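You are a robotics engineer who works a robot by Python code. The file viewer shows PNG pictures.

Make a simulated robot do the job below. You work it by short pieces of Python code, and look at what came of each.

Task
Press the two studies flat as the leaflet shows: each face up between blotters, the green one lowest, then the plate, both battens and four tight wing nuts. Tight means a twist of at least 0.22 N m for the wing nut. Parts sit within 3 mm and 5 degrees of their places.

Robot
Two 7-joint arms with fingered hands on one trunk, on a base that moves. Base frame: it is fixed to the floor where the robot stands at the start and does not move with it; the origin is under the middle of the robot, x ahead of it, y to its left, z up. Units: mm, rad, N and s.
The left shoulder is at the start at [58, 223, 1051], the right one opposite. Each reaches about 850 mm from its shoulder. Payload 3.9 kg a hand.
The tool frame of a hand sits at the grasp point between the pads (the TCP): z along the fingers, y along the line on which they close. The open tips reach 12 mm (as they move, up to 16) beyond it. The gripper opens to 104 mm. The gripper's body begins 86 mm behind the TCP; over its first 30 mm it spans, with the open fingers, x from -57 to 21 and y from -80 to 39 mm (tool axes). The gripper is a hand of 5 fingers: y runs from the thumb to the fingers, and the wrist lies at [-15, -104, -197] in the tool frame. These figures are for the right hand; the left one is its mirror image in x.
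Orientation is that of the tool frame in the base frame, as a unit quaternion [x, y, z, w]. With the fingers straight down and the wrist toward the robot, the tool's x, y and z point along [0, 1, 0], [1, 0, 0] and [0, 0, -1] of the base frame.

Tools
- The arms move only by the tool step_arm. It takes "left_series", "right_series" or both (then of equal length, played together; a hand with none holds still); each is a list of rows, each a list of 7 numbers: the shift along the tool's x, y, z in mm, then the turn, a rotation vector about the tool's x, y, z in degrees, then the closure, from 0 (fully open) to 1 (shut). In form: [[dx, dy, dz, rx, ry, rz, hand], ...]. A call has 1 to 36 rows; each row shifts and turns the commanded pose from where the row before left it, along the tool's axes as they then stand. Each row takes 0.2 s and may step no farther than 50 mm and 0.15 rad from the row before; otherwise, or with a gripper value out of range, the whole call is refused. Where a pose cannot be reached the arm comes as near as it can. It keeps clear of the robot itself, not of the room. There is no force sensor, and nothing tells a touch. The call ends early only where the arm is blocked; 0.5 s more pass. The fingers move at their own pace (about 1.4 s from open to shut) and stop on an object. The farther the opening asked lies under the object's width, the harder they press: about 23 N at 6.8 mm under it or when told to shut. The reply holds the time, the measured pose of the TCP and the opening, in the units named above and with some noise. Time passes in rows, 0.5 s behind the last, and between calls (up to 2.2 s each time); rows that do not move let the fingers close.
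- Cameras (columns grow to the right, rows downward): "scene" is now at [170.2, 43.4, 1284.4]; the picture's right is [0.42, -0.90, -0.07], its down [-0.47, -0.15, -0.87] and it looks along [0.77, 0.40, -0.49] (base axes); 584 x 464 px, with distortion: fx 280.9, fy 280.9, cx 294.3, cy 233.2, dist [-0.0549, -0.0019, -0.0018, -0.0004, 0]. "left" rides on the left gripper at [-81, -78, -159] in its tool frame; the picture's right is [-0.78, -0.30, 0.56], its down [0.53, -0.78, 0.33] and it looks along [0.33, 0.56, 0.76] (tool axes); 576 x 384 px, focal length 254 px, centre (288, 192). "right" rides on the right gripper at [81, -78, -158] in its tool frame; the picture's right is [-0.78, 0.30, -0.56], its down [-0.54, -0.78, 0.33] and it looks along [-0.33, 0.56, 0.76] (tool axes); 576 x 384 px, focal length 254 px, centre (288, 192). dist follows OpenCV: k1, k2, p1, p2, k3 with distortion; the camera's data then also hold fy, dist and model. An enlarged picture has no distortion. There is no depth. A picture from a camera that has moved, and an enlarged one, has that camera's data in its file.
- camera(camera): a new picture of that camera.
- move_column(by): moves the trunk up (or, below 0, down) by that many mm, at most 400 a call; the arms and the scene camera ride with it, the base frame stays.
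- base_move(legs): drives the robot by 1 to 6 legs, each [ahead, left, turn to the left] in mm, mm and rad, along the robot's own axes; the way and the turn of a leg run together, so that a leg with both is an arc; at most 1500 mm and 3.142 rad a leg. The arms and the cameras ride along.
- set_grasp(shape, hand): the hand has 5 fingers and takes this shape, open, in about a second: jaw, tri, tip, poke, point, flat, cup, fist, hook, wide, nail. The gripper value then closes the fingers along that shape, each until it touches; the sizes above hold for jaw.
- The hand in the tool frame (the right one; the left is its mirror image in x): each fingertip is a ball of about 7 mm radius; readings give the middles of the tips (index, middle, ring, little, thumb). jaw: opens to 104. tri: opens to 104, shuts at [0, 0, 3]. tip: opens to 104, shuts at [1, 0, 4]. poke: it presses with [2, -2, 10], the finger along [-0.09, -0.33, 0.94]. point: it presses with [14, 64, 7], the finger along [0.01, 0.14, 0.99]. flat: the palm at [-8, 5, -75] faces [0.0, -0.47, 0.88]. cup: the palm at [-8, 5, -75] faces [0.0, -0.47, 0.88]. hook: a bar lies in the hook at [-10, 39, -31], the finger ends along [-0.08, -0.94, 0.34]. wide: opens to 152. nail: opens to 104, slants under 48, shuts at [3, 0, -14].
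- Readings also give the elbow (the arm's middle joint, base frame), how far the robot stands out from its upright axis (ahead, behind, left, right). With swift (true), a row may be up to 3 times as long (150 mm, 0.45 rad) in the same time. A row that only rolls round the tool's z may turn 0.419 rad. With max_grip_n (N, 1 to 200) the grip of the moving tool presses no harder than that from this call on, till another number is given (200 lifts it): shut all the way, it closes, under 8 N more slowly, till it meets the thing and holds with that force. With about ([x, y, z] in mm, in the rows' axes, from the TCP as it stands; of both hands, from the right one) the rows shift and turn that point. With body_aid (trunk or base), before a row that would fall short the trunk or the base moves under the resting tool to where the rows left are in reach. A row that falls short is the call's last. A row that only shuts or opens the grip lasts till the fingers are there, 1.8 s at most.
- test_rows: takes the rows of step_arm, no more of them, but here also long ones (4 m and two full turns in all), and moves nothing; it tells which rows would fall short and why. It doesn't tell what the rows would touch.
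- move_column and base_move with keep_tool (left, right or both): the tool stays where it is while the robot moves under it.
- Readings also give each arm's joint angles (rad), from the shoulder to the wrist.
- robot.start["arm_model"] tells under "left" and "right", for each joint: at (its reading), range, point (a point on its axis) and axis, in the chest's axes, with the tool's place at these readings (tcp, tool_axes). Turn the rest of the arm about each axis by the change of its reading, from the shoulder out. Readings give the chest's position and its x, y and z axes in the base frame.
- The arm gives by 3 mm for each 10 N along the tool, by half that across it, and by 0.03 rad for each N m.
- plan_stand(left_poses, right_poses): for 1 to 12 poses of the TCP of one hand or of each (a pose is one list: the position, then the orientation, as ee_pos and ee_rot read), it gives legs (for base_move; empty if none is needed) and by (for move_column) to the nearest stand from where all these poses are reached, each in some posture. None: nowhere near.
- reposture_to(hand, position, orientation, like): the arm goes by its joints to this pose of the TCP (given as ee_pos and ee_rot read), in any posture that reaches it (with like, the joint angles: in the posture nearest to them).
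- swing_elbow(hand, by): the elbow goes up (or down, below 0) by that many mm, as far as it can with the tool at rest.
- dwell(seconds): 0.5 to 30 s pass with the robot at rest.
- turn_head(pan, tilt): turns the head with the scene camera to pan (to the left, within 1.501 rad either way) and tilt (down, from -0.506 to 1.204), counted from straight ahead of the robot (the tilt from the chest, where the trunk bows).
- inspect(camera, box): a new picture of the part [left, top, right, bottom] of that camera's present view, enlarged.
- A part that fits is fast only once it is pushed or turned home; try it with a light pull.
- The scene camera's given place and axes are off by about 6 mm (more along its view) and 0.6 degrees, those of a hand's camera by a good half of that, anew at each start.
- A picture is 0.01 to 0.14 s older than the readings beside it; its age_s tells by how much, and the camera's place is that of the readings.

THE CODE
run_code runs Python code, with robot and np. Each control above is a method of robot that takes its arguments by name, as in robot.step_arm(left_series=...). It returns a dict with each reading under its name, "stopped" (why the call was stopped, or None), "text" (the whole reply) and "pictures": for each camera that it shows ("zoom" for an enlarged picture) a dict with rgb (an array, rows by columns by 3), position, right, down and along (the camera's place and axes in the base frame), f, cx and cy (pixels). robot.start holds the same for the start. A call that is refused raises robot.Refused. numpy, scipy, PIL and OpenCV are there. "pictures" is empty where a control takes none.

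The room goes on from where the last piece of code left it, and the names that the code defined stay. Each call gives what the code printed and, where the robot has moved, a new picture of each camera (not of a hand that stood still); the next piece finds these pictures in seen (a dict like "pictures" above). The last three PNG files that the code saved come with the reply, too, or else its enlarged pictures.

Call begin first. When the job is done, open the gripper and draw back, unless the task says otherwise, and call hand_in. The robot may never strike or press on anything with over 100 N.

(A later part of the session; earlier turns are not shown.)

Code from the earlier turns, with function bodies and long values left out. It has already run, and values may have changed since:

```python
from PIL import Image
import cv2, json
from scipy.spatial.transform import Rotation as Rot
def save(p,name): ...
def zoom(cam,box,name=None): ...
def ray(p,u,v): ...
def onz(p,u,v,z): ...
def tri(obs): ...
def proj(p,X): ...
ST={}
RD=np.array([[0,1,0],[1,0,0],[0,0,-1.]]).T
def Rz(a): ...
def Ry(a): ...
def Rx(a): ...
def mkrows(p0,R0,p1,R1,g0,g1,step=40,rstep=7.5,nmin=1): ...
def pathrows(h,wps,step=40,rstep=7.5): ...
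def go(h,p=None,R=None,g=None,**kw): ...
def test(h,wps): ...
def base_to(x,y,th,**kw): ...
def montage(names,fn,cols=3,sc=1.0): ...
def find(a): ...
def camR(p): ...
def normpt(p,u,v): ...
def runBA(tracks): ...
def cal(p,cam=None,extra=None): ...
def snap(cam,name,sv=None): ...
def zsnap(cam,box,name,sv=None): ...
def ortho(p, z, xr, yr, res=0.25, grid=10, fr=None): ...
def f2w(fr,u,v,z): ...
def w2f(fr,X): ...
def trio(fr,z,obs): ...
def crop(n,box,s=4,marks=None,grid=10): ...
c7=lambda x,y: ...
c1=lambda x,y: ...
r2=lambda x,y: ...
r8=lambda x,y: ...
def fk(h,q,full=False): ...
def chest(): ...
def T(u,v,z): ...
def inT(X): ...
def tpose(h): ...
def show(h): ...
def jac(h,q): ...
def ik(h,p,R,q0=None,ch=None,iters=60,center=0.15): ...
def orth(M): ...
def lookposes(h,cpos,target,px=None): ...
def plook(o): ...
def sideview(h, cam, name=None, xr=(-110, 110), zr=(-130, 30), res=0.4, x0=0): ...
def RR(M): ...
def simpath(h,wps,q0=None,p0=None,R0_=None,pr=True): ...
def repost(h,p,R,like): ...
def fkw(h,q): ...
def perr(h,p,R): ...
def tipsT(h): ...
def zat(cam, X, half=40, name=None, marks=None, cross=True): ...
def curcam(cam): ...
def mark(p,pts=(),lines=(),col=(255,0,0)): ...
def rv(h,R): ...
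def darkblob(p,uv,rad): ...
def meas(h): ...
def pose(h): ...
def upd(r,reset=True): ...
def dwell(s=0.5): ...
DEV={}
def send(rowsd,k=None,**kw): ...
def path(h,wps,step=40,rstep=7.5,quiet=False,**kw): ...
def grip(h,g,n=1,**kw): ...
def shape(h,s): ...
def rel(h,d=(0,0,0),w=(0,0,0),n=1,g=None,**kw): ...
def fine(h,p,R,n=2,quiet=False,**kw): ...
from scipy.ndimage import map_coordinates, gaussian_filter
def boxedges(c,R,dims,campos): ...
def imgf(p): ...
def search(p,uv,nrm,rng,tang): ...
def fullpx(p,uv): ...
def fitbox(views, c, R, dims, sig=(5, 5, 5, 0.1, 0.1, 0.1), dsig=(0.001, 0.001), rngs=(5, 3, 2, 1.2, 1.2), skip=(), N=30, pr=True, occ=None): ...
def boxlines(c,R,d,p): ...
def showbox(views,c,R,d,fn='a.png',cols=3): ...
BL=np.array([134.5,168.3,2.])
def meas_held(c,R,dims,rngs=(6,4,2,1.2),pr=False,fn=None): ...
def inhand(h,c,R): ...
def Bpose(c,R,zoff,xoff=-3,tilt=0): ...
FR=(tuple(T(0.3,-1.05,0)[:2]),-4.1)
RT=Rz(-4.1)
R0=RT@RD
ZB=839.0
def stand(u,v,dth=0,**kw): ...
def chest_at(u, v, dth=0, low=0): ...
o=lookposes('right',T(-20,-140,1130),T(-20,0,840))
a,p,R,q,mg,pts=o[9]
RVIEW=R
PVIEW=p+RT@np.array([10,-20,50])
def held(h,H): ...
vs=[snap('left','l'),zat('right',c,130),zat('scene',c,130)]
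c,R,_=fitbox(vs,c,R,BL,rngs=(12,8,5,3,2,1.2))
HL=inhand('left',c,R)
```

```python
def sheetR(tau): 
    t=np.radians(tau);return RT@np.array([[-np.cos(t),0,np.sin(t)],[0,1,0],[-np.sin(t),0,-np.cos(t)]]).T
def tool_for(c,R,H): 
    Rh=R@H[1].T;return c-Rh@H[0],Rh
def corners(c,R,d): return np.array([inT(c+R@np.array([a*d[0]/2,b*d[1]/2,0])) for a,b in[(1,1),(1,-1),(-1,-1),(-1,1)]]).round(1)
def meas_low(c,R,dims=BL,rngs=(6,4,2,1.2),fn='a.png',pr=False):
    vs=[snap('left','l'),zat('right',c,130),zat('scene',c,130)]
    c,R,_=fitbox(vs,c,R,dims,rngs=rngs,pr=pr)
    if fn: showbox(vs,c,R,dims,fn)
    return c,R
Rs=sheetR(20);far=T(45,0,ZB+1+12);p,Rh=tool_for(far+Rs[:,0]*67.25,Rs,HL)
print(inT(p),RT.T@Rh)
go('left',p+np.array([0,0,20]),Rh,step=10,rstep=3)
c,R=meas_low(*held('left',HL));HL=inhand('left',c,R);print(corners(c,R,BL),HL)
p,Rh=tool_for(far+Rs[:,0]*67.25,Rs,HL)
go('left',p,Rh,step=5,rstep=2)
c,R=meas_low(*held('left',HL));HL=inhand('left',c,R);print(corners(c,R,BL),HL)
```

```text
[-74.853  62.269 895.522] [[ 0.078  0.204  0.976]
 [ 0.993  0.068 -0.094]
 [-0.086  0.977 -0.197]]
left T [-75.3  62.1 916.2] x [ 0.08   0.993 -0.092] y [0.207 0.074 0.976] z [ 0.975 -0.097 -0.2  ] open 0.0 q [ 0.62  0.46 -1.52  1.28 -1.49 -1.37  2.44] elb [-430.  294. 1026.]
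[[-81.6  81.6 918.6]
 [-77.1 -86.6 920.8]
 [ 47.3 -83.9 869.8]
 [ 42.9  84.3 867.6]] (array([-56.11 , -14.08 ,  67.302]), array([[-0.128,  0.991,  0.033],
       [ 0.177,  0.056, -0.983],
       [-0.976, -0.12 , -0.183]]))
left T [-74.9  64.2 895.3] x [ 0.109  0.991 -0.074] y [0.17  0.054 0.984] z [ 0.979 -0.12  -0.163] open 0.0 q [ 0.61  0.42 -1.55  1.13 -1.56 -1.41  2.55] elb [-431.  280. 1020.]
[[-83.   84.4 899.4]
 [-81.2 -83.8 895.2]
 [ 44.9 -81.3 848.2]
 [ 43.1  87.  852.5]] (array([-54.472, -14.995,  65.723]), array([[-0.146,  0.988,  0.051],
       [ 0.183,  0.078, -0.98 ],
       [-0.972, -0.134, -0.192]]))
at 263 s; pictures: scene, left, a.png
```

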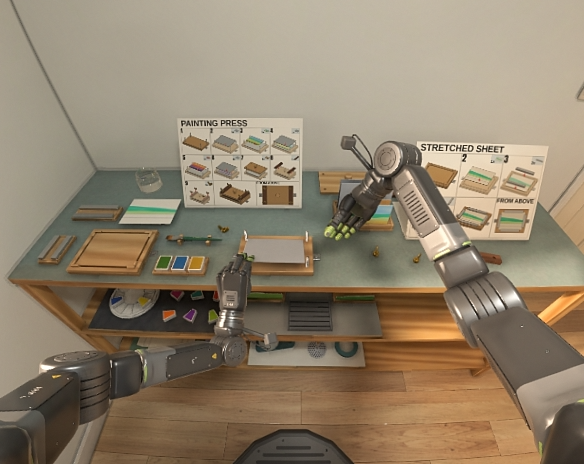

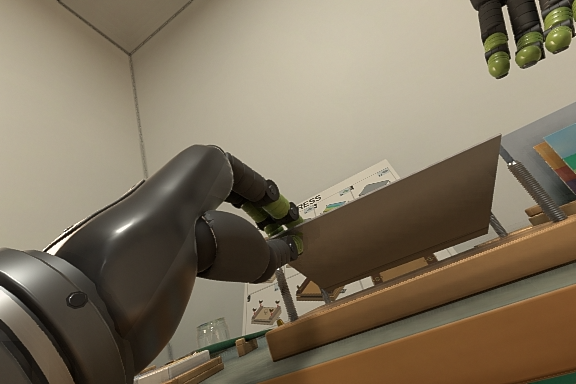

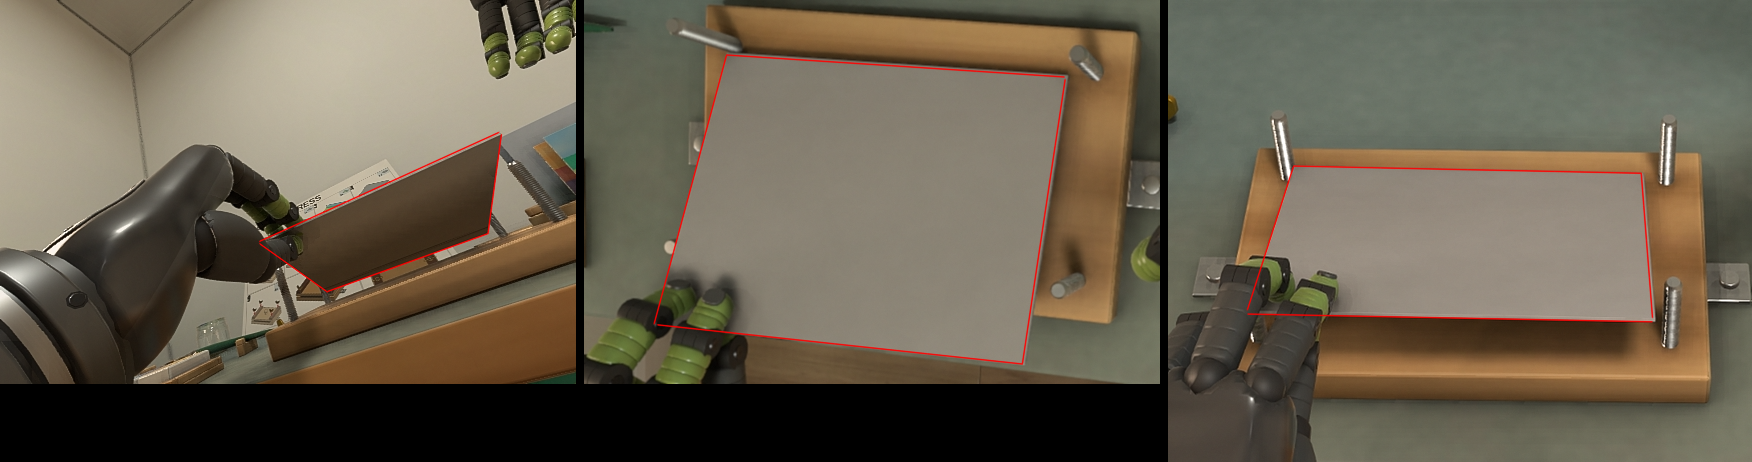

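```python
def arc_wps(h,ufar,zfar,vp,Lp,tau0,tau1,Rend,n=6):
    p0,Ra=pose(h);dv=Rot.from_matrix(Ra.T@Rend).as_rotvec();w=[]
    for s in np.linspace(0,1,n+1):
        t=np.radians(tau0+(tau1-tau0)*s);R=Ra@Rot.from_rotvec(dv*s).as_matrix()
        w.append((T(ufar-Lp*np.cos(t),vp,zfar+Lp*np.sin(t))-R@np.array([0,0,3.5]),R))
    return w
p,Rh=pose('left');pin=R.T@(p+Rh@np.array([0,0,3.5])-c);print(pin)
Rend=RR(Rz(-7.5)@Ry(-67))
wps=arc_wps('left',44,ZB+1,pin[1],67.25+pin[0],20.5,8,RR(Rz(-7.5)@Ry(-72)),n=4)
print([inT(w[0]).round(1) for w in wps])
path('left',wps[:1],step=3)
path('left',wps[1:],step=4,rstep=1.5,max_grip_n=5)
c0_=T(44,0,ZB+1)+sheetR(8)[:,0]*67.25
c,R=meas_low(c0_,sheetR(8));print(corners(c,R,BL),ST['left_fingertips'])
```

```text
[55.256 63.329  0.007]
[array([-74.2,  63.7, 883.5]), array([-76.3,  63.8, 877.3]), array([-78.1,  63.8, 871. ]), array([-79.5,  63.8, 864.6]), array([-80.6,  63.8, 858.1])]
left T [-73.9  63.5 883.4] x [ 0.109  0.991 -0.073] y [0.17  0.053 0.984] z [ 0.979 -0.12  -0.163] open 0.0 q [ 0.6   0.39 -1.55  1.07 -1.57 -1.42  2.59] elb [-432.  269. 1017.]
left T [-80.7  64.1 857.5] x [0.13  0.992 0.001] y [ 0.307 -0.041  0.951] z [ 0.943 -0.123 -0.309] open 0.0 q [ 0.61  0.45 -1.59  1.16 -1.49 -1.3   2.48] elb [-436.  288. 1026.]
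[[-90.3  83.1 858. ]
 [-89.7 -85.1 854.9]
 [ 44.  -84.4 840. ]
 [ 43.3  83.9 843.1]] [[-8.5, 5.7, 3.6], [8.6, 6.6, 3.4], [25.1, -3.9, -65.6], [37.1, -6.1, -70.0], [0.3, -6.6, 2.9]]
at 266 s; pictures: scene, left, a.png
```

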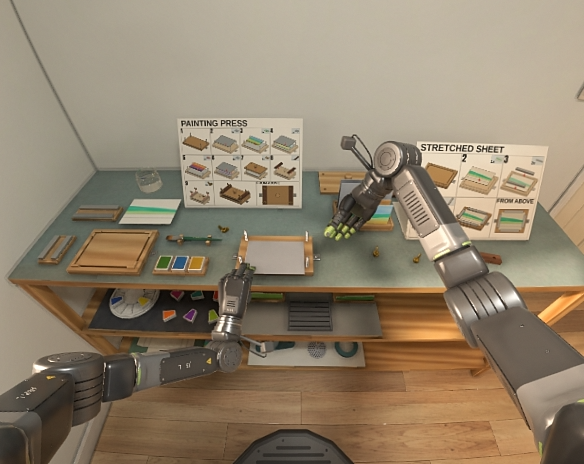

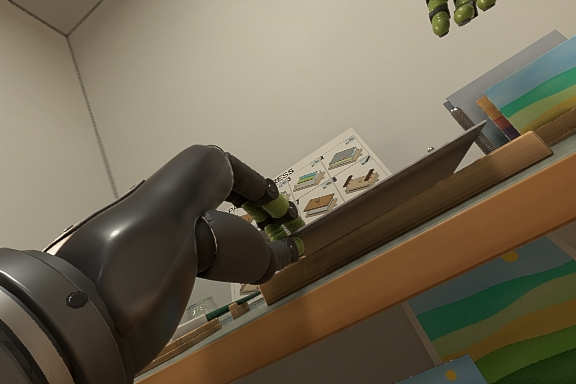

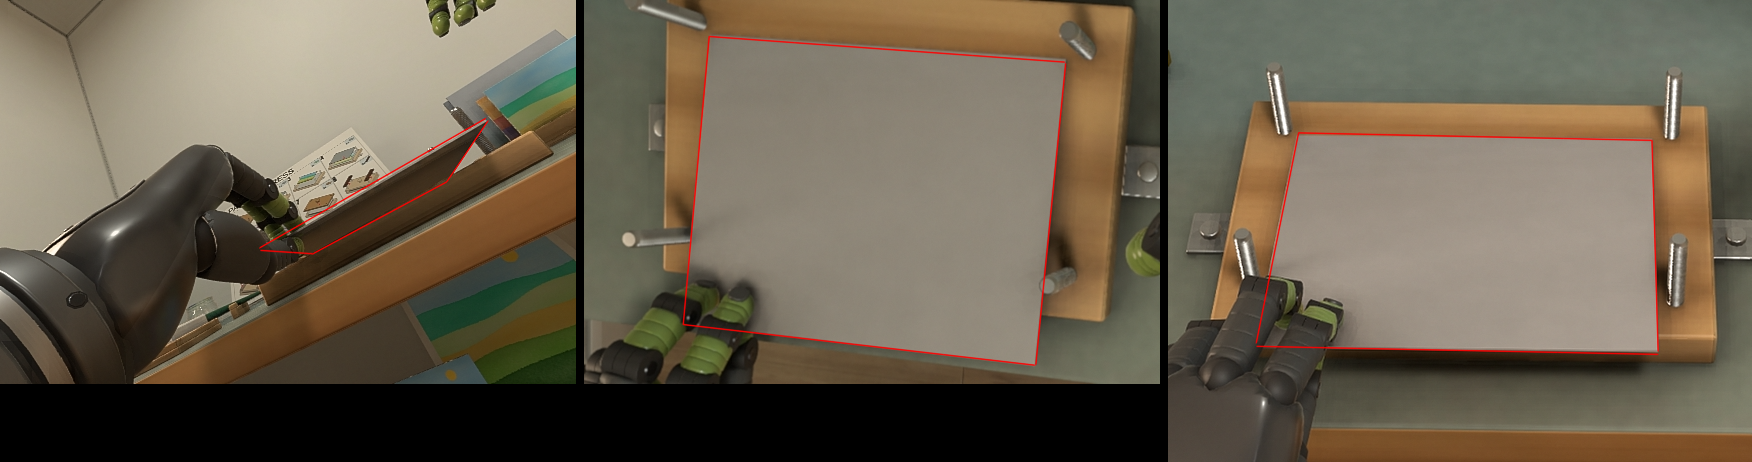

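```python
wps=arc_wps('left',44,ZB+1,pin[1]+0.4,67.25+pin[0],8,0.7,RR(Rz(-7.5)@Ry(-65)),n=3)
path('left',wps[1:],step=3,rstep=1.5);print(DEV['left'])
grip('left',0.915);dwell(0.5);print(ST['left_opening'],tipsT('left'),DEV['left'])
a=snap('left','l');b=zat('right',T(-75,60,840),45)
rel('left',(-25,0,0),n=6);show('left')
montage([a['rgb'],b['rgb']],'b.png',cols=2)
def flatfit(views,u,v,ang,z,dims,rngs=(6,4,2,1.2,1.0),fn='a.png',**kw):
    c,R,d=fitbox(views,T(u,v,z),RT@Rz(ang),dims,sig=(8,8,.2,1e-4,1e-4,.1),rngs=rngs,pr=False,**kw)
    if fn: showbox(views,c,R,d,fn)
    return np.r_[inT(c)[:2],np.degrees(np.arctan2(*(RT.T@R)[1::-1,0]))].round(2)
vs=[zat('right',T(0,0,840),150),zat('scene',T(0,0,840),150)]
for p in vs: print(p['cam'],'sheet',flatfit([p],-23,0,0,ZB+1,BL,fn=None),'base',flatfit([p],0,0,0,ZB-9,(139.4,221,18),fn=None))
flatfit(vs,-23,0,0,ZB+1,BL)
```

```text
left T [-81.4  64.3 842.9] x [ 0.131  0.991 -0.001] y [ 0.418 -0.054  0.907] z [ 0.899 -0.119 -0.421] open 0.0 q [ 0.6   0.48 -1.58  1.24 -1.4  -1.2   2.42] elb [-438.  298. 1027.]
(array([ 0.699,  0.405, -0.276]), array([-5.103, -3.515, -0.649]))
10.3 [[ -74.    54.5  852.5]
 [ -71.2   71.9  852.1]
 [-130.6   95.7  860.7]
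 [-136.   107.6  861.5]
 [ -84.    64.9  831.3]] (array([ 0.361,  0.675, -0.493]), array([-2.964,  3.383,  1.615]))
left T [-106.    64.3  842.6] x [ 0.131  0.991 -0.002] y [ 0.419 -0.053  0.907] z [ 0.899 -0.119 -0.422] open 10.3 q [ 0.57  0.52 -1.58  1.31 -1.41 -1.23  2.38] elb [-449.  306. 1026.]
right sheet [-22.17  -0.37   0.37] base [ 0.05 -1.12 -0.03]
scene sheet [-22.48   0.78   0.37] base [-0.8  -0.95 -0.04]
at 271 s; pictures: scene, left, b.png, a.png
```

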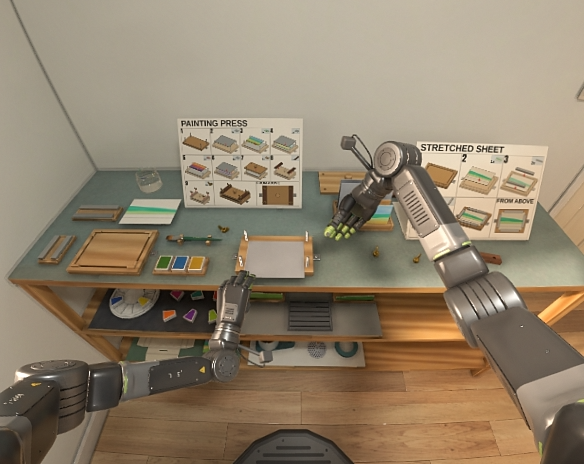

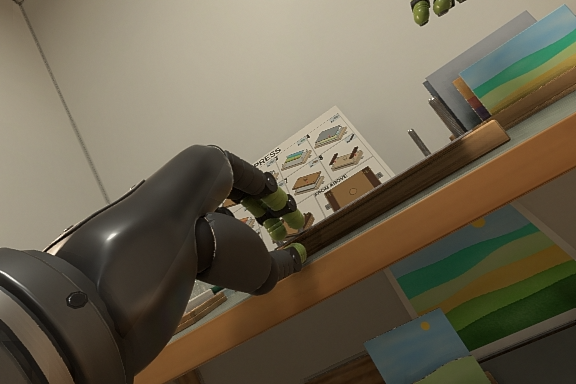

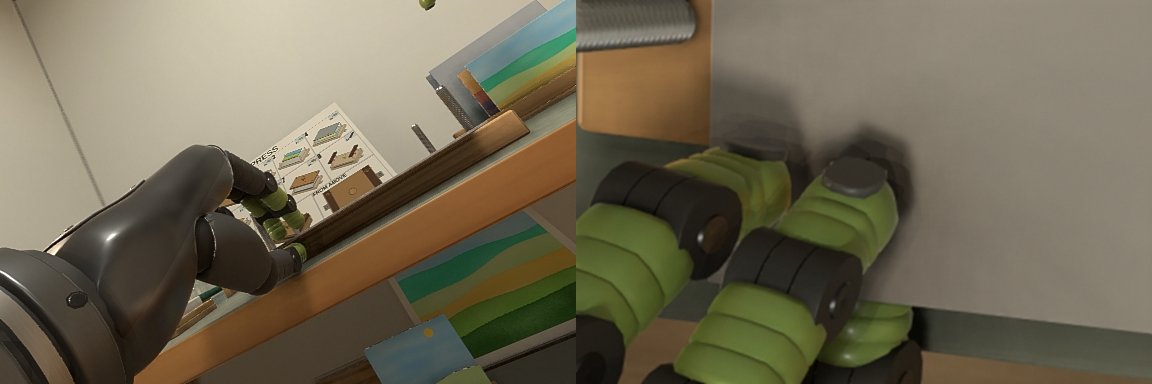

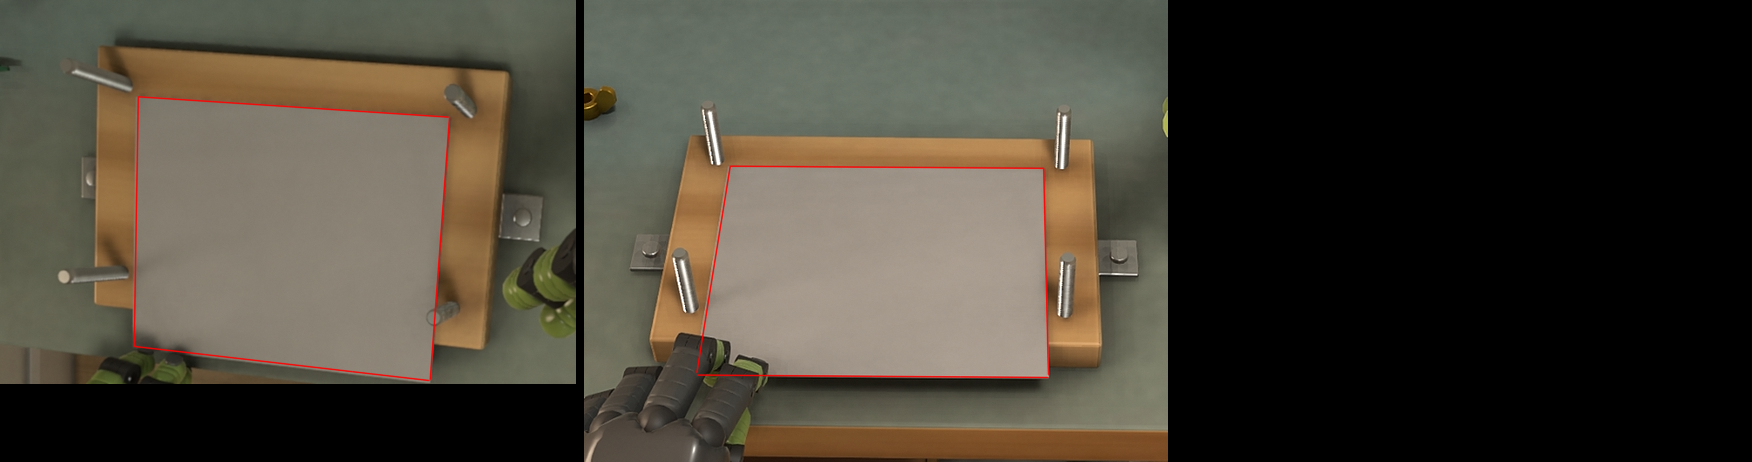

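```python
def relmeas(z,dims,u=0,v=0,ang=0,fn='a.png',views=None,**kw):
    vs=views or [zat('right',T(0,0,840),150),zat('scene',T(0,0,840),150)];out=[];ims=[]
    for p in vs:
        b=flatfit([p],0,0,0,ZB-9,(139.4,221,18),fn=None,rngs=(3,2,1.2,1));s=flatfit([p],u+b[0],v+b[1],ang,z,dims,fn=None,**kw);out.append(s-b)
        im=mark(p,lines=boxlines(T(s[0],s[1],z),RT@Rz(s[2]),dims,p));ims.append(mark(dict(p,rgb=im),lines=boxlines(T(b[0],b[1],ZB-9),RT@Rz(b[2]),(139.4,221,18),p),col=(0,80,255)))
        print(p['cam'],'sheet-base',(s-b).round(2),'base',b)
    if fn: montage(ims,fn,cols=len(ims))
    return np.mean(out,0)
RP=RR(Ry(-35))
path('left',[(T(-125,40,880),None)],quiet=True)
grip('left',0.96,max_grip_n=200)
path('left',[(T(-115,0,875),RP)],quiet=True);dwell(0.5)
def tip_to(h,target,R,idx=(0,1),**kw):
    f=np.mean([ST[h+'_fingertips'][i] for i in idx],0);return go(h,target-R@f,R,**kw)
tip_to('left',T(-104,0.5,844),RP,step=8);tip_to('left',T(-102,0.5,844),RP);print(tipsT('left'))
tip_to('left',T(-80,0.5,844),RP,step=3);print(tipsT('left'),DEV['left'])
relmeas(ZB+1,BL,-5,1)
```

```text
left T [-113.9    0.6  842.4] x [0.    1.    0.001] y [ 0.819 -0.     0.573] z [ 0.573  0.    -0.819] open 5.8 q [ 0.63  0.44 -1.44  1.64 -0.62 -1.18  1.68] elb [-423.  285. 1029.]
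left T [-112.2    0.3  842.7] x [0.    1.    0.001] y [ 0.819 -0.     0.573] z [ 0.573  0.    -0.819] open 5.8 q [ 0.63  0.44 -1.44  1.63 -0.62 -1.18  1.68] elb [-426.  289. 1028.]
[[-102.6   -8.5  844.5]
 [-102.3    8.9  844.8]
 [-149.7   25.4  883.7]
 [-153.9   38.   887.9]
 [-118.4   -0.5  834.7]]
left T [-89.2   0.5 842.1] x [-0.     1.     0.001] y [ 0.819 -0.     0.574] z [ 0.574  0.001 -0.819] open 5.8 q [ 0.65  0.41 -1.41  1.55 -0.6  -1.12  1.68] elb [-416.  280. 1031.]
[[ -79.6   -8.3  844. ]
 [ -79.3    9.1  844.3]
 [-126.8   25.6  883.1]
 [-130.9   38.2  887.3]
 [ -95.4   -0.3  834.1]] (array([ 1.747, -0.219,  0.384]), array([2.876, 0.134, 1.279]))
right sheet-base [-4.69  1.77 -0.17] base [-0.01 -1.05 -0.04]
scene sheet-base [-4.31  1.52 -0.13] base [-0.71 -1.01 -0.03]
at 280 s; pictures: scene, left, a.png
```

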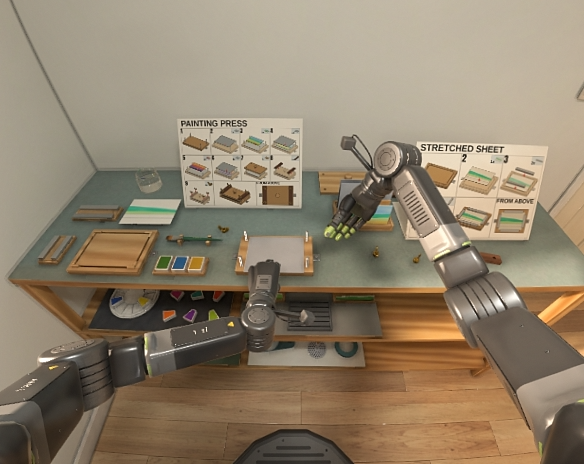

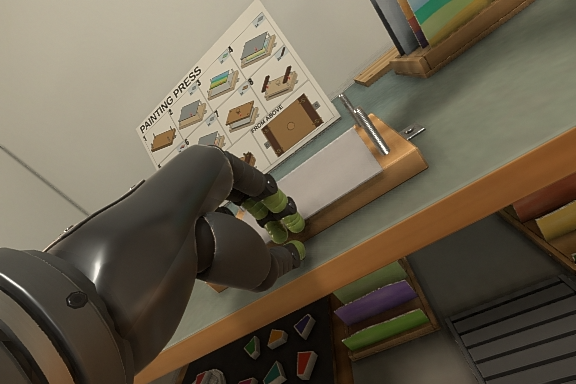

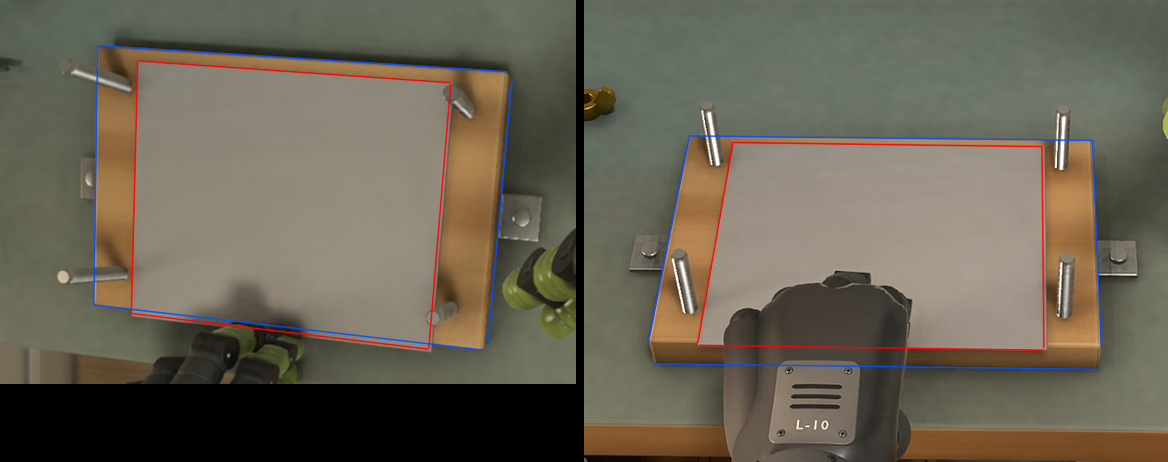

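```python
rel('left',(-2,0,0));rel('left',(0,0,2.2));rel('left',(6.5,0,0),n=4);print(tipsT('left'),DEV['left'])
relmeas(ZB+1,BL,-2,1)
save(zat('left',T(-70,0,842),30),'b.png')
```

```text
[[ -75.7   -9.5  846.7]
 [ -75.4    7.9  847.1]
 [-122.8   24.3  886. ]
 [-127.    36.9  890.2]
 [ -91.5   -1.5  836.9]] (array([-2.049,  0.392, -0.181]), array([1.025, 2.745, 1.964]))
right sheet-base [-3.53  1.77 -0.19] base [ 0.08 -1.05 -0.03]
scene sheet-base [ 0.55  1.53 -0.07] base [-0.71 -0.94 -0.05]
at 282 s; pictures: scene, a.png, b.png
```

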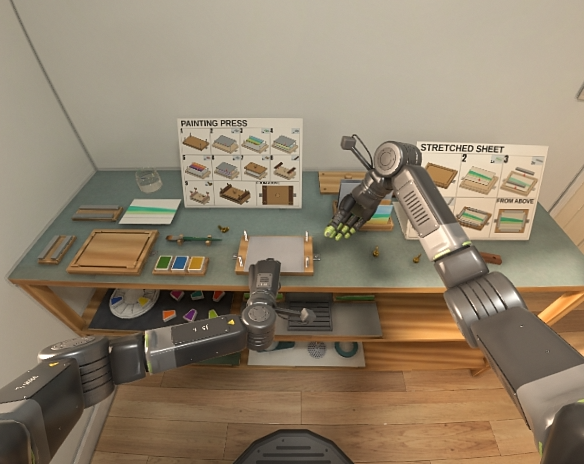

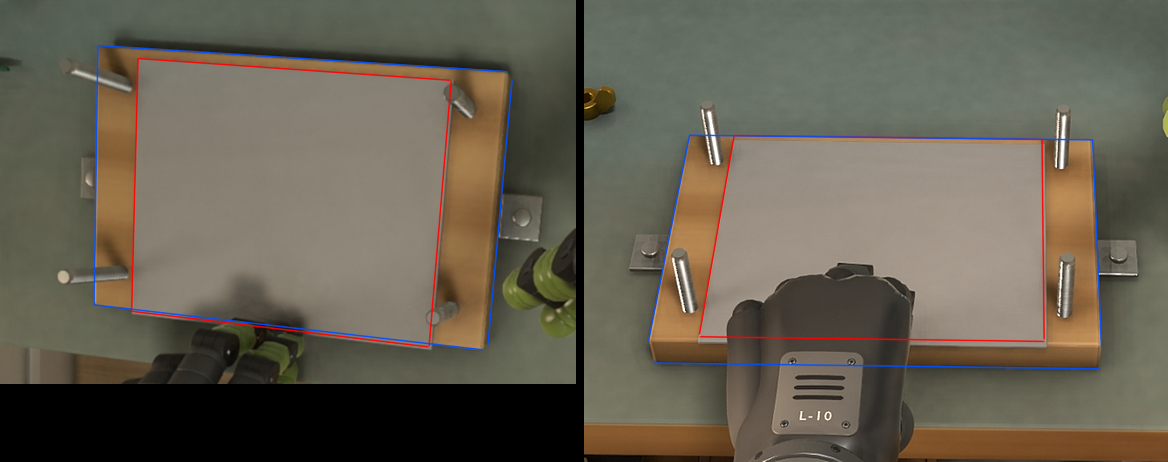

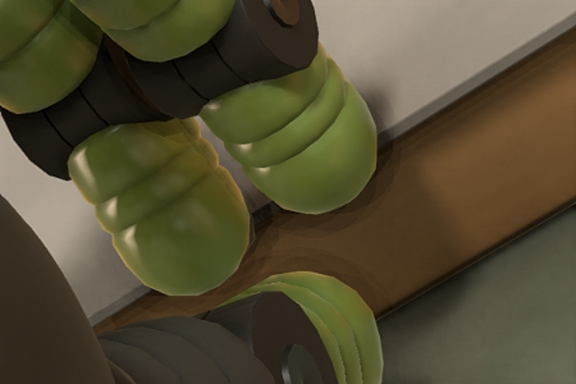

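```python
def rm(z,dims,u,v,ang=0,**kw): return relmeas(z,dims,u,v,ang,views=[zat('right',T(0,0,840),150)],**kw)
rel('left',(-4,0,0),n=2);rel('left',(0,0,1.5));rel('left',(4,0,0),n=4);print(tipsT('left'),DEV['left'])
rm(ZB+1,BL,-3,1.7,rngs=(3,2,1.2,1))
save(zat('left',T(-70,0,842),30),'b.png')
```

```text
[[ -75.4   -9.2  848.2]
 [ -75.1    8.2  848.5]
 [-122.6   24.6  887.4]
 [-126.7   37.2  891.6]
 [ -91.2   -1.2  838.3]] (array([0.254, 1.577, 0.621]), array([ 0.398, -0.38 ,  0.687]))
right sheet-base [-3.5   1.74 -0.2 ] base [ 0.06 -1.05 -0.03]
at 285 s; pictures: scene, a.png, b.png
```

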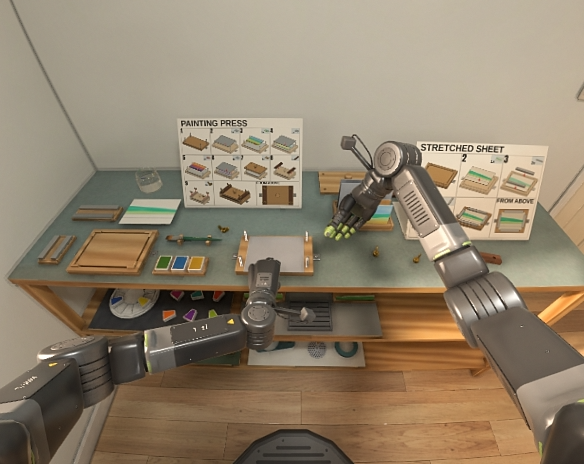

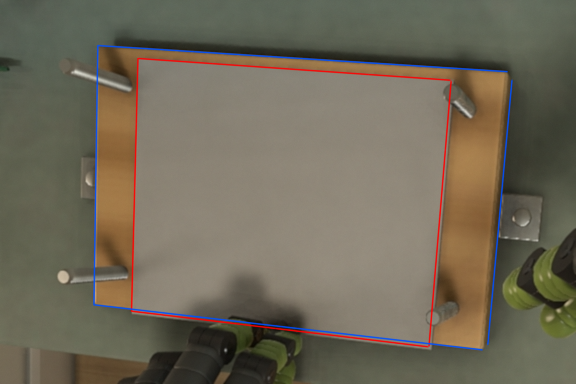

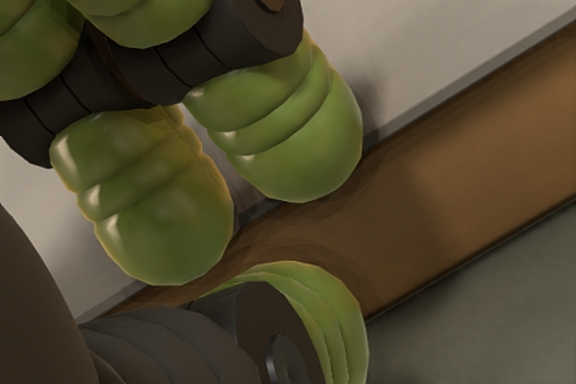

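```python
rel('left',(-10,0,25),n=3)
grip('left',0.4)
path('right',[(PVIEW+RT@np.array([0,-50,20]),RVIEW)],quiet=True)
path('left',[(T(-50,20,920),RR(Ry(-15))),(T(-3,3,880),R0)],quiet=True)
fine('left',T(-3,3,860),R0);print(tipsT('left'))
for i in range(5):
    rel('left',(0,0,-4 if i==0 else -1.3),k=0);print(tpose('left')[0].round(1),DEV['left'][0],np.array(ST['left_fingertips'])[[0,1,4],2])
rm(ZB+1,BL,-3.5,1.7,rngs=(3,2,1.2,1))
```

```text
left T [ -3.7   3.  859.4] x [-0.002  1.    -0.   ] y [1.    0.002 0.   ] z [ 0. -0. -1.] open 63.8 q [ 1.01  0.24 -1.28  1.12  0.48 -1.04  1.  ] elb [-329.  224. 1105.]
[[ 33.9  -4.7 853.9]
 [ 33.8  12.2 855.8]
 [-11.1  28.1 914.5]
 [-12.1  40.7 920.3]
 [-42.    2.1 856.3]]
[ -3.7   3.  855.4] [-0.778 -1.876 -0.77 ] [5.5 3.6 3.1]
[ -3.7   3.  854.1] [-0.792 -1.677  0.53 ] [5.5 3.6 3.1]
[ -3.7   3.  852.8] [-0.863 -2.083  1.53 ] [2.4 3.6 3.1]
[ -3.7   3.  851.5] [ 0.263 -2.403  2.93 ] [3.9 4.2 3.1]
[ -3.7   3.  850.2] [ 0.569 -2.482  4.13 ] [3.9 3.4 3.1]
right sheet-base [-3.92  1.7   0.26] base [ 0.55  2.73 -0.09]
at 295 s; pictures: scene, right, left, a.png
```

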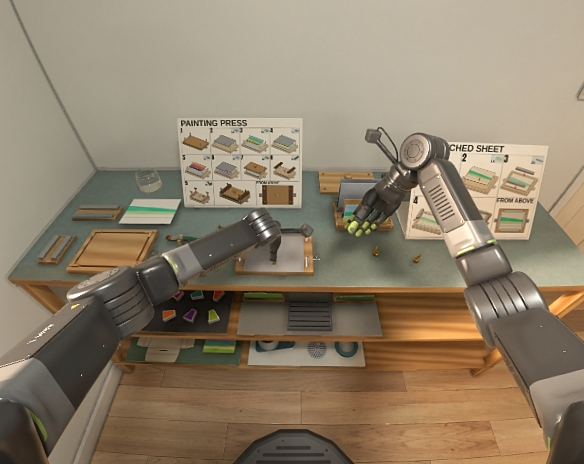

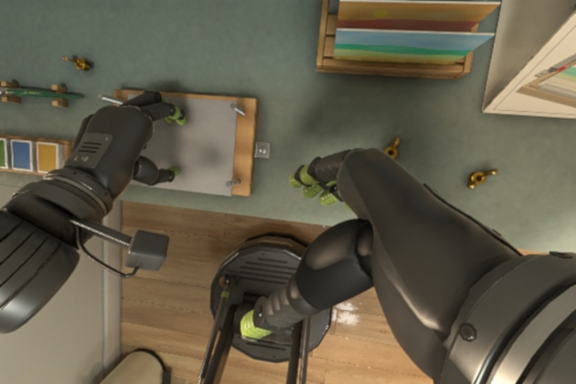

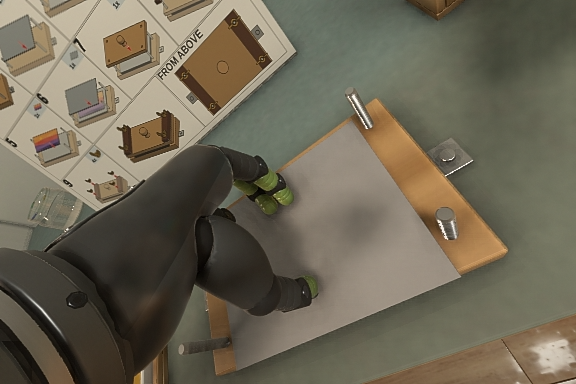

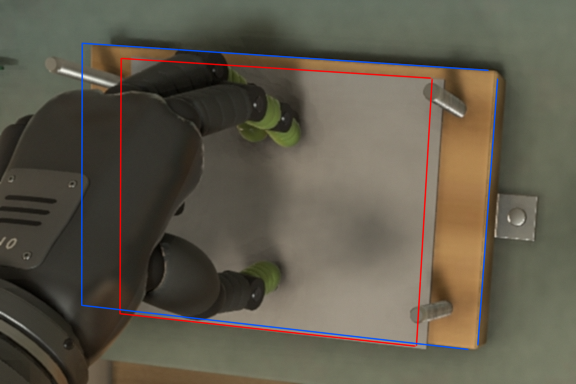

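```python
rel('left',(0,0,2.4),k=0)
rel('left',(3.8,-1.6,0),n=4,k=0);print(DEV['left'])
rel('left',(0,0,25),n=5)
path('left',[(T(-40,120,1000),R0)],quiet=True)
path('right',[(PVIEW+RT@np.array([20,40,0]),RVIEW)],quiet=True)
relmeas(ZB+1,BL,0,0,views=[zat('right',T(0,0,840),140),zat('left',T(0,0,840),140),zat('scene',T(0,0,840),140)],rngs=(2,1.5,1.2,1))
```

```text
(array([-3.252, -0.583, -0.57 ]), array([-0.851, -3.852,  3.541]))
right sheet-base [ 0.    0.17 -0.2 ] base [ 0.2  -1.01 -0.18]
left sheet-base [ 1.35 -0.33 -0.07] base [0.48 0.35 0.07]
scene sheet-base [ 0.55  0.06 -0.07] base [-0.88 -1.1  -0.01]
at 301 s; pictures: scene, right, left, a.png
```

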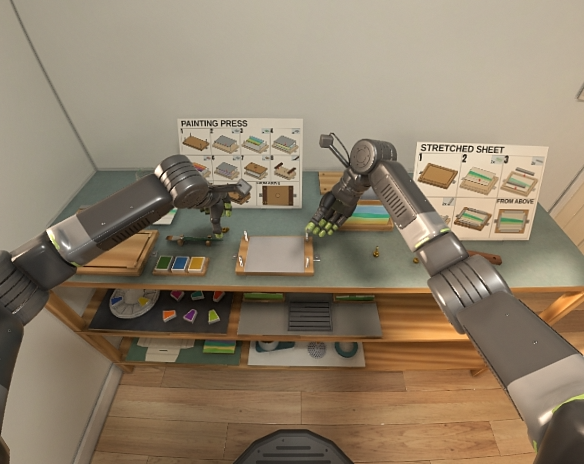

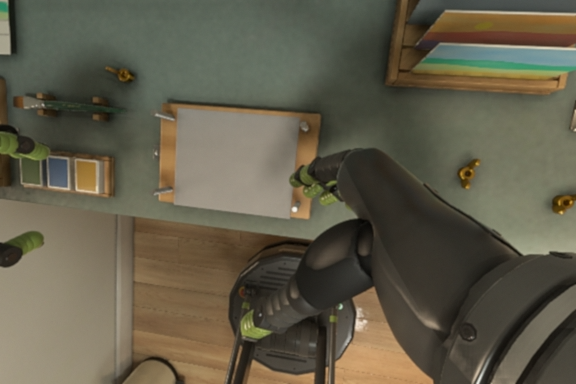

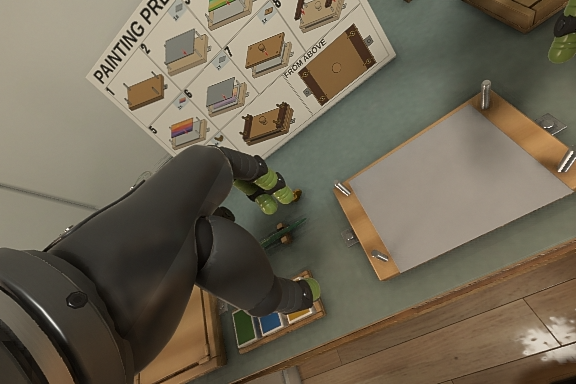

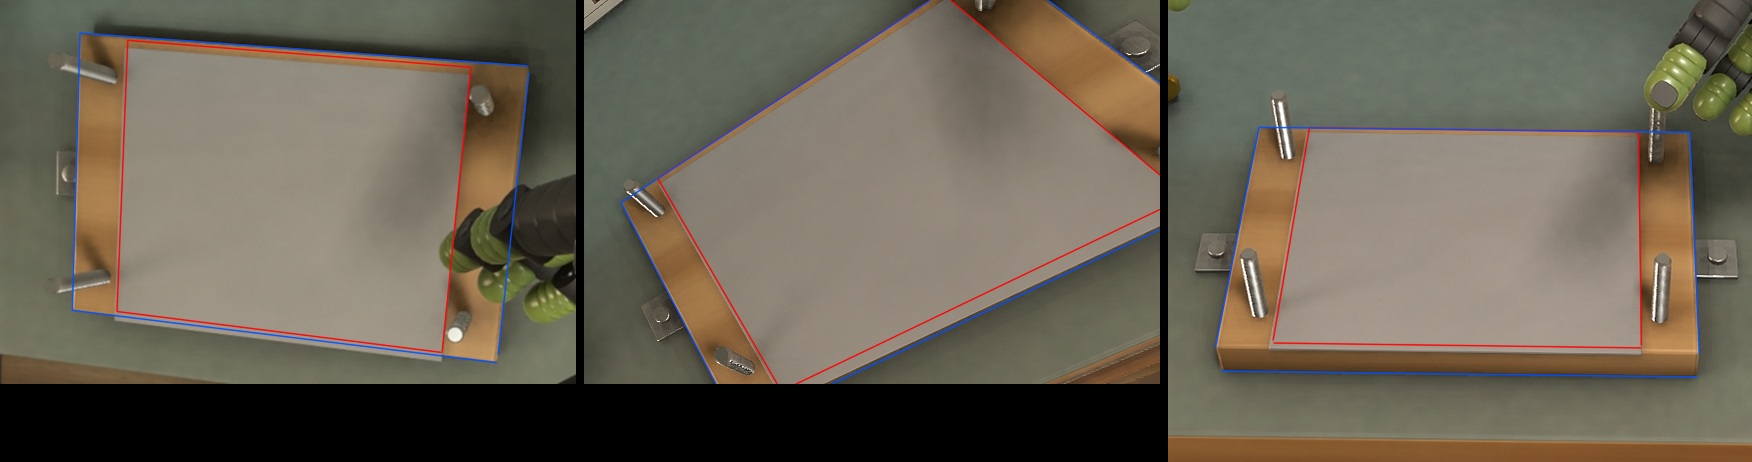

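```python
def cornerviews(p,z,hu,hv,res=0.125,half=14):
    ims=[ortho(p,z,(su*hu-half,su*hu+half),(sv*hv-half,sv*hv+half),res,2,FR) for su in(1,-1) for sv in(1,-1)]
    return ims
def ortho(p,z,xr,yr,res=0.25,grid=10,fr=None,lab=None):
    xs=np.arange(xr[1],xr[0],-res); ys=np.arange(yr[1],yr[0],-res)
    Y,X=np.meshgrid(ys,xs); P=np.stack([X.ravel(),Y.ravel(),np.full(X.size,float(z))],1)
    if fr is not None: P=P@Rz(fr[1]).T+np.array([fr[0][0],fr[0][1],0])
    uv=proj(p,P).astype(np.float32)
    im=cv2.remap(p['rgb'],uv[:,0].reshape(X.shape),uv[:,1].reshape(X.shape),cv2.INTER_CUBIC)
    if grid:
        lab=lab or (2*grid if grid>2 else 10);im=im.copy();ov=im.copy();tx=[]
        for gx in np.arange(np.ceil(xr[0]/grid)*grid,xr[1],grid):
            r=int(round((xr[1]-gx)/res)); cv2.line(ov,(0,r),(im.shape[1],r),(255,255,255) if gx%lab else (0,255,255),1)
            if gx%lab==0: tx.append(('%g'%gx,(0,r-2)))
        for gy in np.arange(np.ceil(yr[0]/grid)*grid,yr[1],grid):
            c=int(round((yr[1]-gy)/res)); cv2.line(ov,(c,0),(c,im.shape[0]),(255,255,255) if gy%lab else (0,255,255),1)
            if gy%lab==0: tx.append(('%g'%gy,(c+1,10)))
        im=cv2.addWeighted(im,0.8,ov,0.2,0)
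        for s,xy in tx: cv2.putText(im,s,xy,0,0.35,(255,255,0),1)
    return im
def edgescore(p,c,R,d):
    f=imgf(p);sc=[]
    for k,A,B in boxedges(c,R,d,p['position']):
        X=(A+(B-A)*np.linspace(.05,.95,40)[:,None])@R.T+c;uv=proj(p,X);t=uv[-1]-uv[0];t/=np.linalg.norm(t);n=np.array([-t[1],t[0]])
        g=np.linalg.norm(np.stack([map_coordinates(f[i],(uv+n).T[::-1],order=1,mode='nearest')-map_coordinates(f[i],(uv-n).T[::-1],order=1,mode='nearest') for i in range(3)]),axis=0)
        sc.append(np.minimum(g,14).mean())
    return sum(sc)
def msfit(p,u,v,ang,z,dims,du=(-4,0,4),dv=(-3,0,3)):
    best=None
    for a in du:
        for b in dv:
            s=flatfit([p],u+a,v+b,ang,z,dims,fn=None,rngs=(2.5,1.5,1),N=20);e=edgescore(p,T(s[0],s[1],z),RT@Rz(s[2]),dims)
            if best is None or e>best[0]: best=(e,s)
    return best[1]
def relmeas(z,dims,u=0,v=0,ang=0,fn='a.png',views=None,cams=('right','left'),**kw):
    vs=views or [zat(c,T(0,0,840),140) for c in cams];out=[];ims=[]
    for p in vs:
        b=flatfit([p],0,0,0,ZB-9,(139.4,221,18),fn=None,rngs=(3,2,1.2,1));s=msfit(p,u+b[0],v+b[1],ang,z,dims,**kw);out.append(s-b)
        im=mark(p,lines=boxlines(T(s[0],s[1],z),RT@Rz(s[2]),dims,p));ims.append(mark(dict(p,rgb=im),lines=boxlines(T(b[0],b[1],ZB-9),RT@Rz(b[2]),(139.4,221,18),p),col=(0,80,255)))
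        print(p['cam'],'sheet-base',(s-b).round(2),'base',b)
    if fn: montage(ims,fn,cols=len(ims))
    global LASTV; LASTV=vs
    return np.mean(out,0)
relmeas(ZB+1,BL,-2,0,cams=('right','left','scene'))
montage([ortho(LASTV[0],ZB+1,(-80,80),(-120,120),0.25,10,FR)],'b.png',cols=1)
```

```text
right sheet-base [-3.51  0.16 -0.18] base [ 0.19 -0.98 -0.17]
Traceback (most recent call last):
  File "code60", line 33, in msfit
    s=flatfit([p],u+a,v+b,ang,z,dims,fn=None,rngs=(2.5,1.5,1),N=20);e=edgescore(p,T(s[0],s[1],z),RT@Rz(s[2]),dims)
  File "code54", line 9, in flatfit
    c,R,d=fitbox(views,T(u,v,z),RT@Rz(ang),dims,sig=(8,8,.2,1e-4,1e-4,.1),rngs=rngs,pr=False,**kw)
          ~~~~~~^^^^^^^^^^^^^^^^^^^^^^^^^^^^^^^^^^^^^^^^^^^^^^^^^^^^^^^^^^^^^^^^^^^^^^^^^^^^^^^^^^
  File "code40", line 48, in fitbox
    x=least_squares(res,x,x_scale=[1,1,1,.01,.01,.01,1,1],max_nfev=30).x
      ~~~~~~~~~~~~~^^^^^^^^^^^^^^^^^^^^^^^^^^^^^^^^^^^^^^^^^^^^^^^^^^^
  File "code40", line 46, in res
    e=np.concatenate(r)/(0.12*rmm+0.15)
      ~~~~~~~~~~~~~~^^^
ValueError: need at least one array to concatenate
at 301 s; pictures: 511_zoom.png, 512_zoom.png, 514_zoom.png
```

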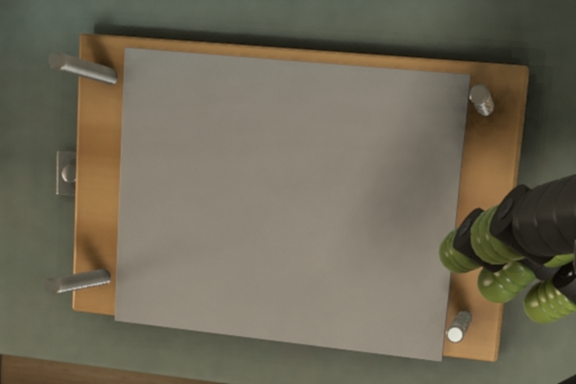

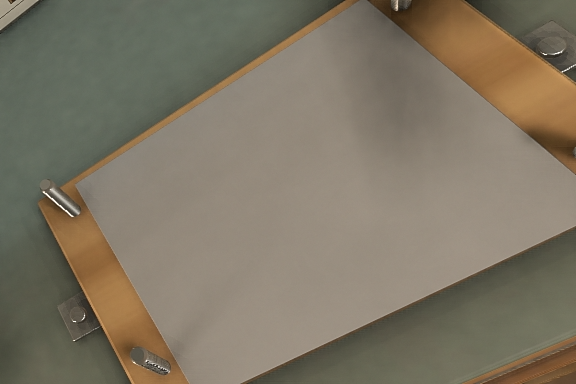

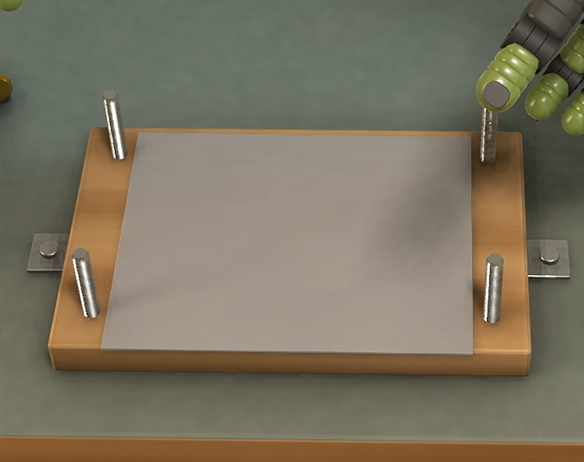

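```python
def msfit(p,u,v,ang,z,dims,du=(-4,0,4),dv=(-3,0,3)):
    best=None
    for a in du:
        for b in dv:
            try: s=flatfit([p],u+a,v+b,ang,z,dims,fn=None,rngs=(2.5,1.5,1),N=20)
            except ValueError: continue
            e=edgescore(p,T(s[0],s[1],z),RT@Rz(s[2]),dims)
            if best is None or e>best[0]: best=(e,s)
    return best[1]
path('right',[(PVIEW+RT@np.array([20,-30,0]),RVIEW)],quiet=True)
path('left',[(T(-3,0,900),R0)],quiet=True)
fine('left',T(-3,0,860),R0)
rel('left',(0,0,-6.5),n=4,k=0);print(tpose('left')[0].round(1),DEV['left'][0])
for i in range(2):
    rel('left',(2,0,0),n=2,k=0);print(tpose('left')[0].round(1),DEV['left'][0])
    relmeas(ZB+1,BL,-2,0,views=[snap('left','l'),zat('scene',T(0,0,840),140)],du=(-2,0,2),dv=(0,))
```

```text
left T [ -3.1  -0.5 859.8] x [0.001 1.    0.   ] y [ 1.    -0.001  0.   ] z [ 0.  0. -1.] open 62.8 q [ 1.01  0.22 -1.28  1.1   0.49 -1.04  0.99] elb [-327.  219. 1106.]
[ -3.1  -0.5 853.3] [ 0.09  -1.248 -0.02 ]
[ -1.1  -0.5 853.3] [-1.226 -2.402  1.58 ]
left sheet-base [-3.14 -0.2  -0.19] base [-0.64 -1.14  0.04]
scene sheet-base [-3.82  0.01 -0.07] base [-0.07 -0.98 -0.02]
[  0.9  -0.5 853.3] [ 1.141 -1.788  0.18 ]
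left sheet-base [-3.81 -0.83 -0.54] base [0.38 0.24 0.42]
scene sheet-base [-2.84 -0.02 -0.02] base [-0.85 -1.04 -0.07]
at 309 s; pictures: scene, right, left, a.png
```

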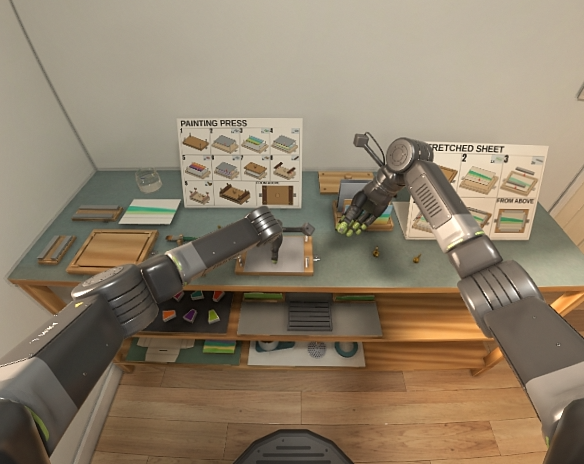

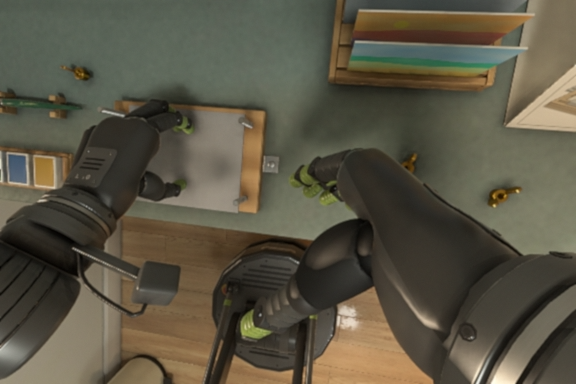

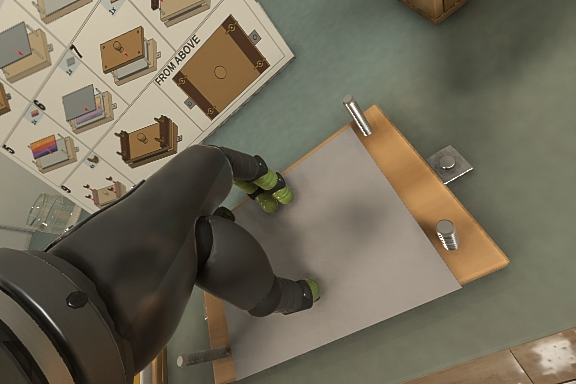

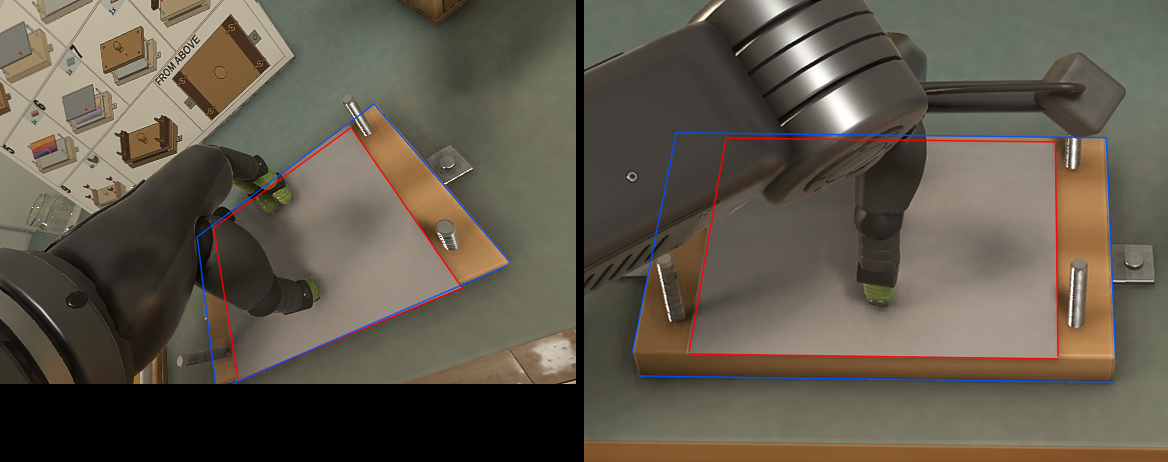

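```python
def qm():
    p=zat('scene',T(0,0,840),140);s=msfit(p,-2,-1,0,ZB+1,BL,du=(-3,-1,1),dv=(0,));q=zat('right',T(0,-60,840),90);s2=msfit(q,-2,-1,0,ZB+1,BL,du=(-3,-1,1),dv=(0,));return s,s2,q
print(qm()[:2])
rel('left',(0,0,-2),k=0);print(tpose('left')[0].round(1),DEV['left'][0],qm()[:2])
for i in range(2):
    rel('left',(2,0,0),n=2,k=0);s,s2,q=qm();print(tpose('left')[0].round(1),DEV['left'][0],s,s2,np.array(ST['left_fingertips'])[[0,1,4],1])
Image.fromarray(ortho(q,ZB+1,(-80,80),(-120,0),0.25,10,FR)).save('a.png')
```

```text
(array([-3.68, -1.06, -0.09]), array([-1.  ,  0.08, -0.22]))
[  0.9  -0.5 851.3] [ 1.626 -1.553  2.08 ] (array([-3.66, -0.93, -0.12]), array([-1.  , -0.63, -0.22]))
[  2.9  -0.5 851.3] [ 0.032 -1.624  2.38 ] [-3.56 -1.02 -0.12] [-1.   -0.66 -0.21] [ 37.9  38.2 -39.4]
[  4.9  -0.5 851.3] [ 0.889 -0.918  2.28 ] [-3.47 -0.95 -0.15] [-3.   -0.62 -0.17] [ 38.7  35.9 -39.4]
at 311 s; pictures: scene, left, a.png
```

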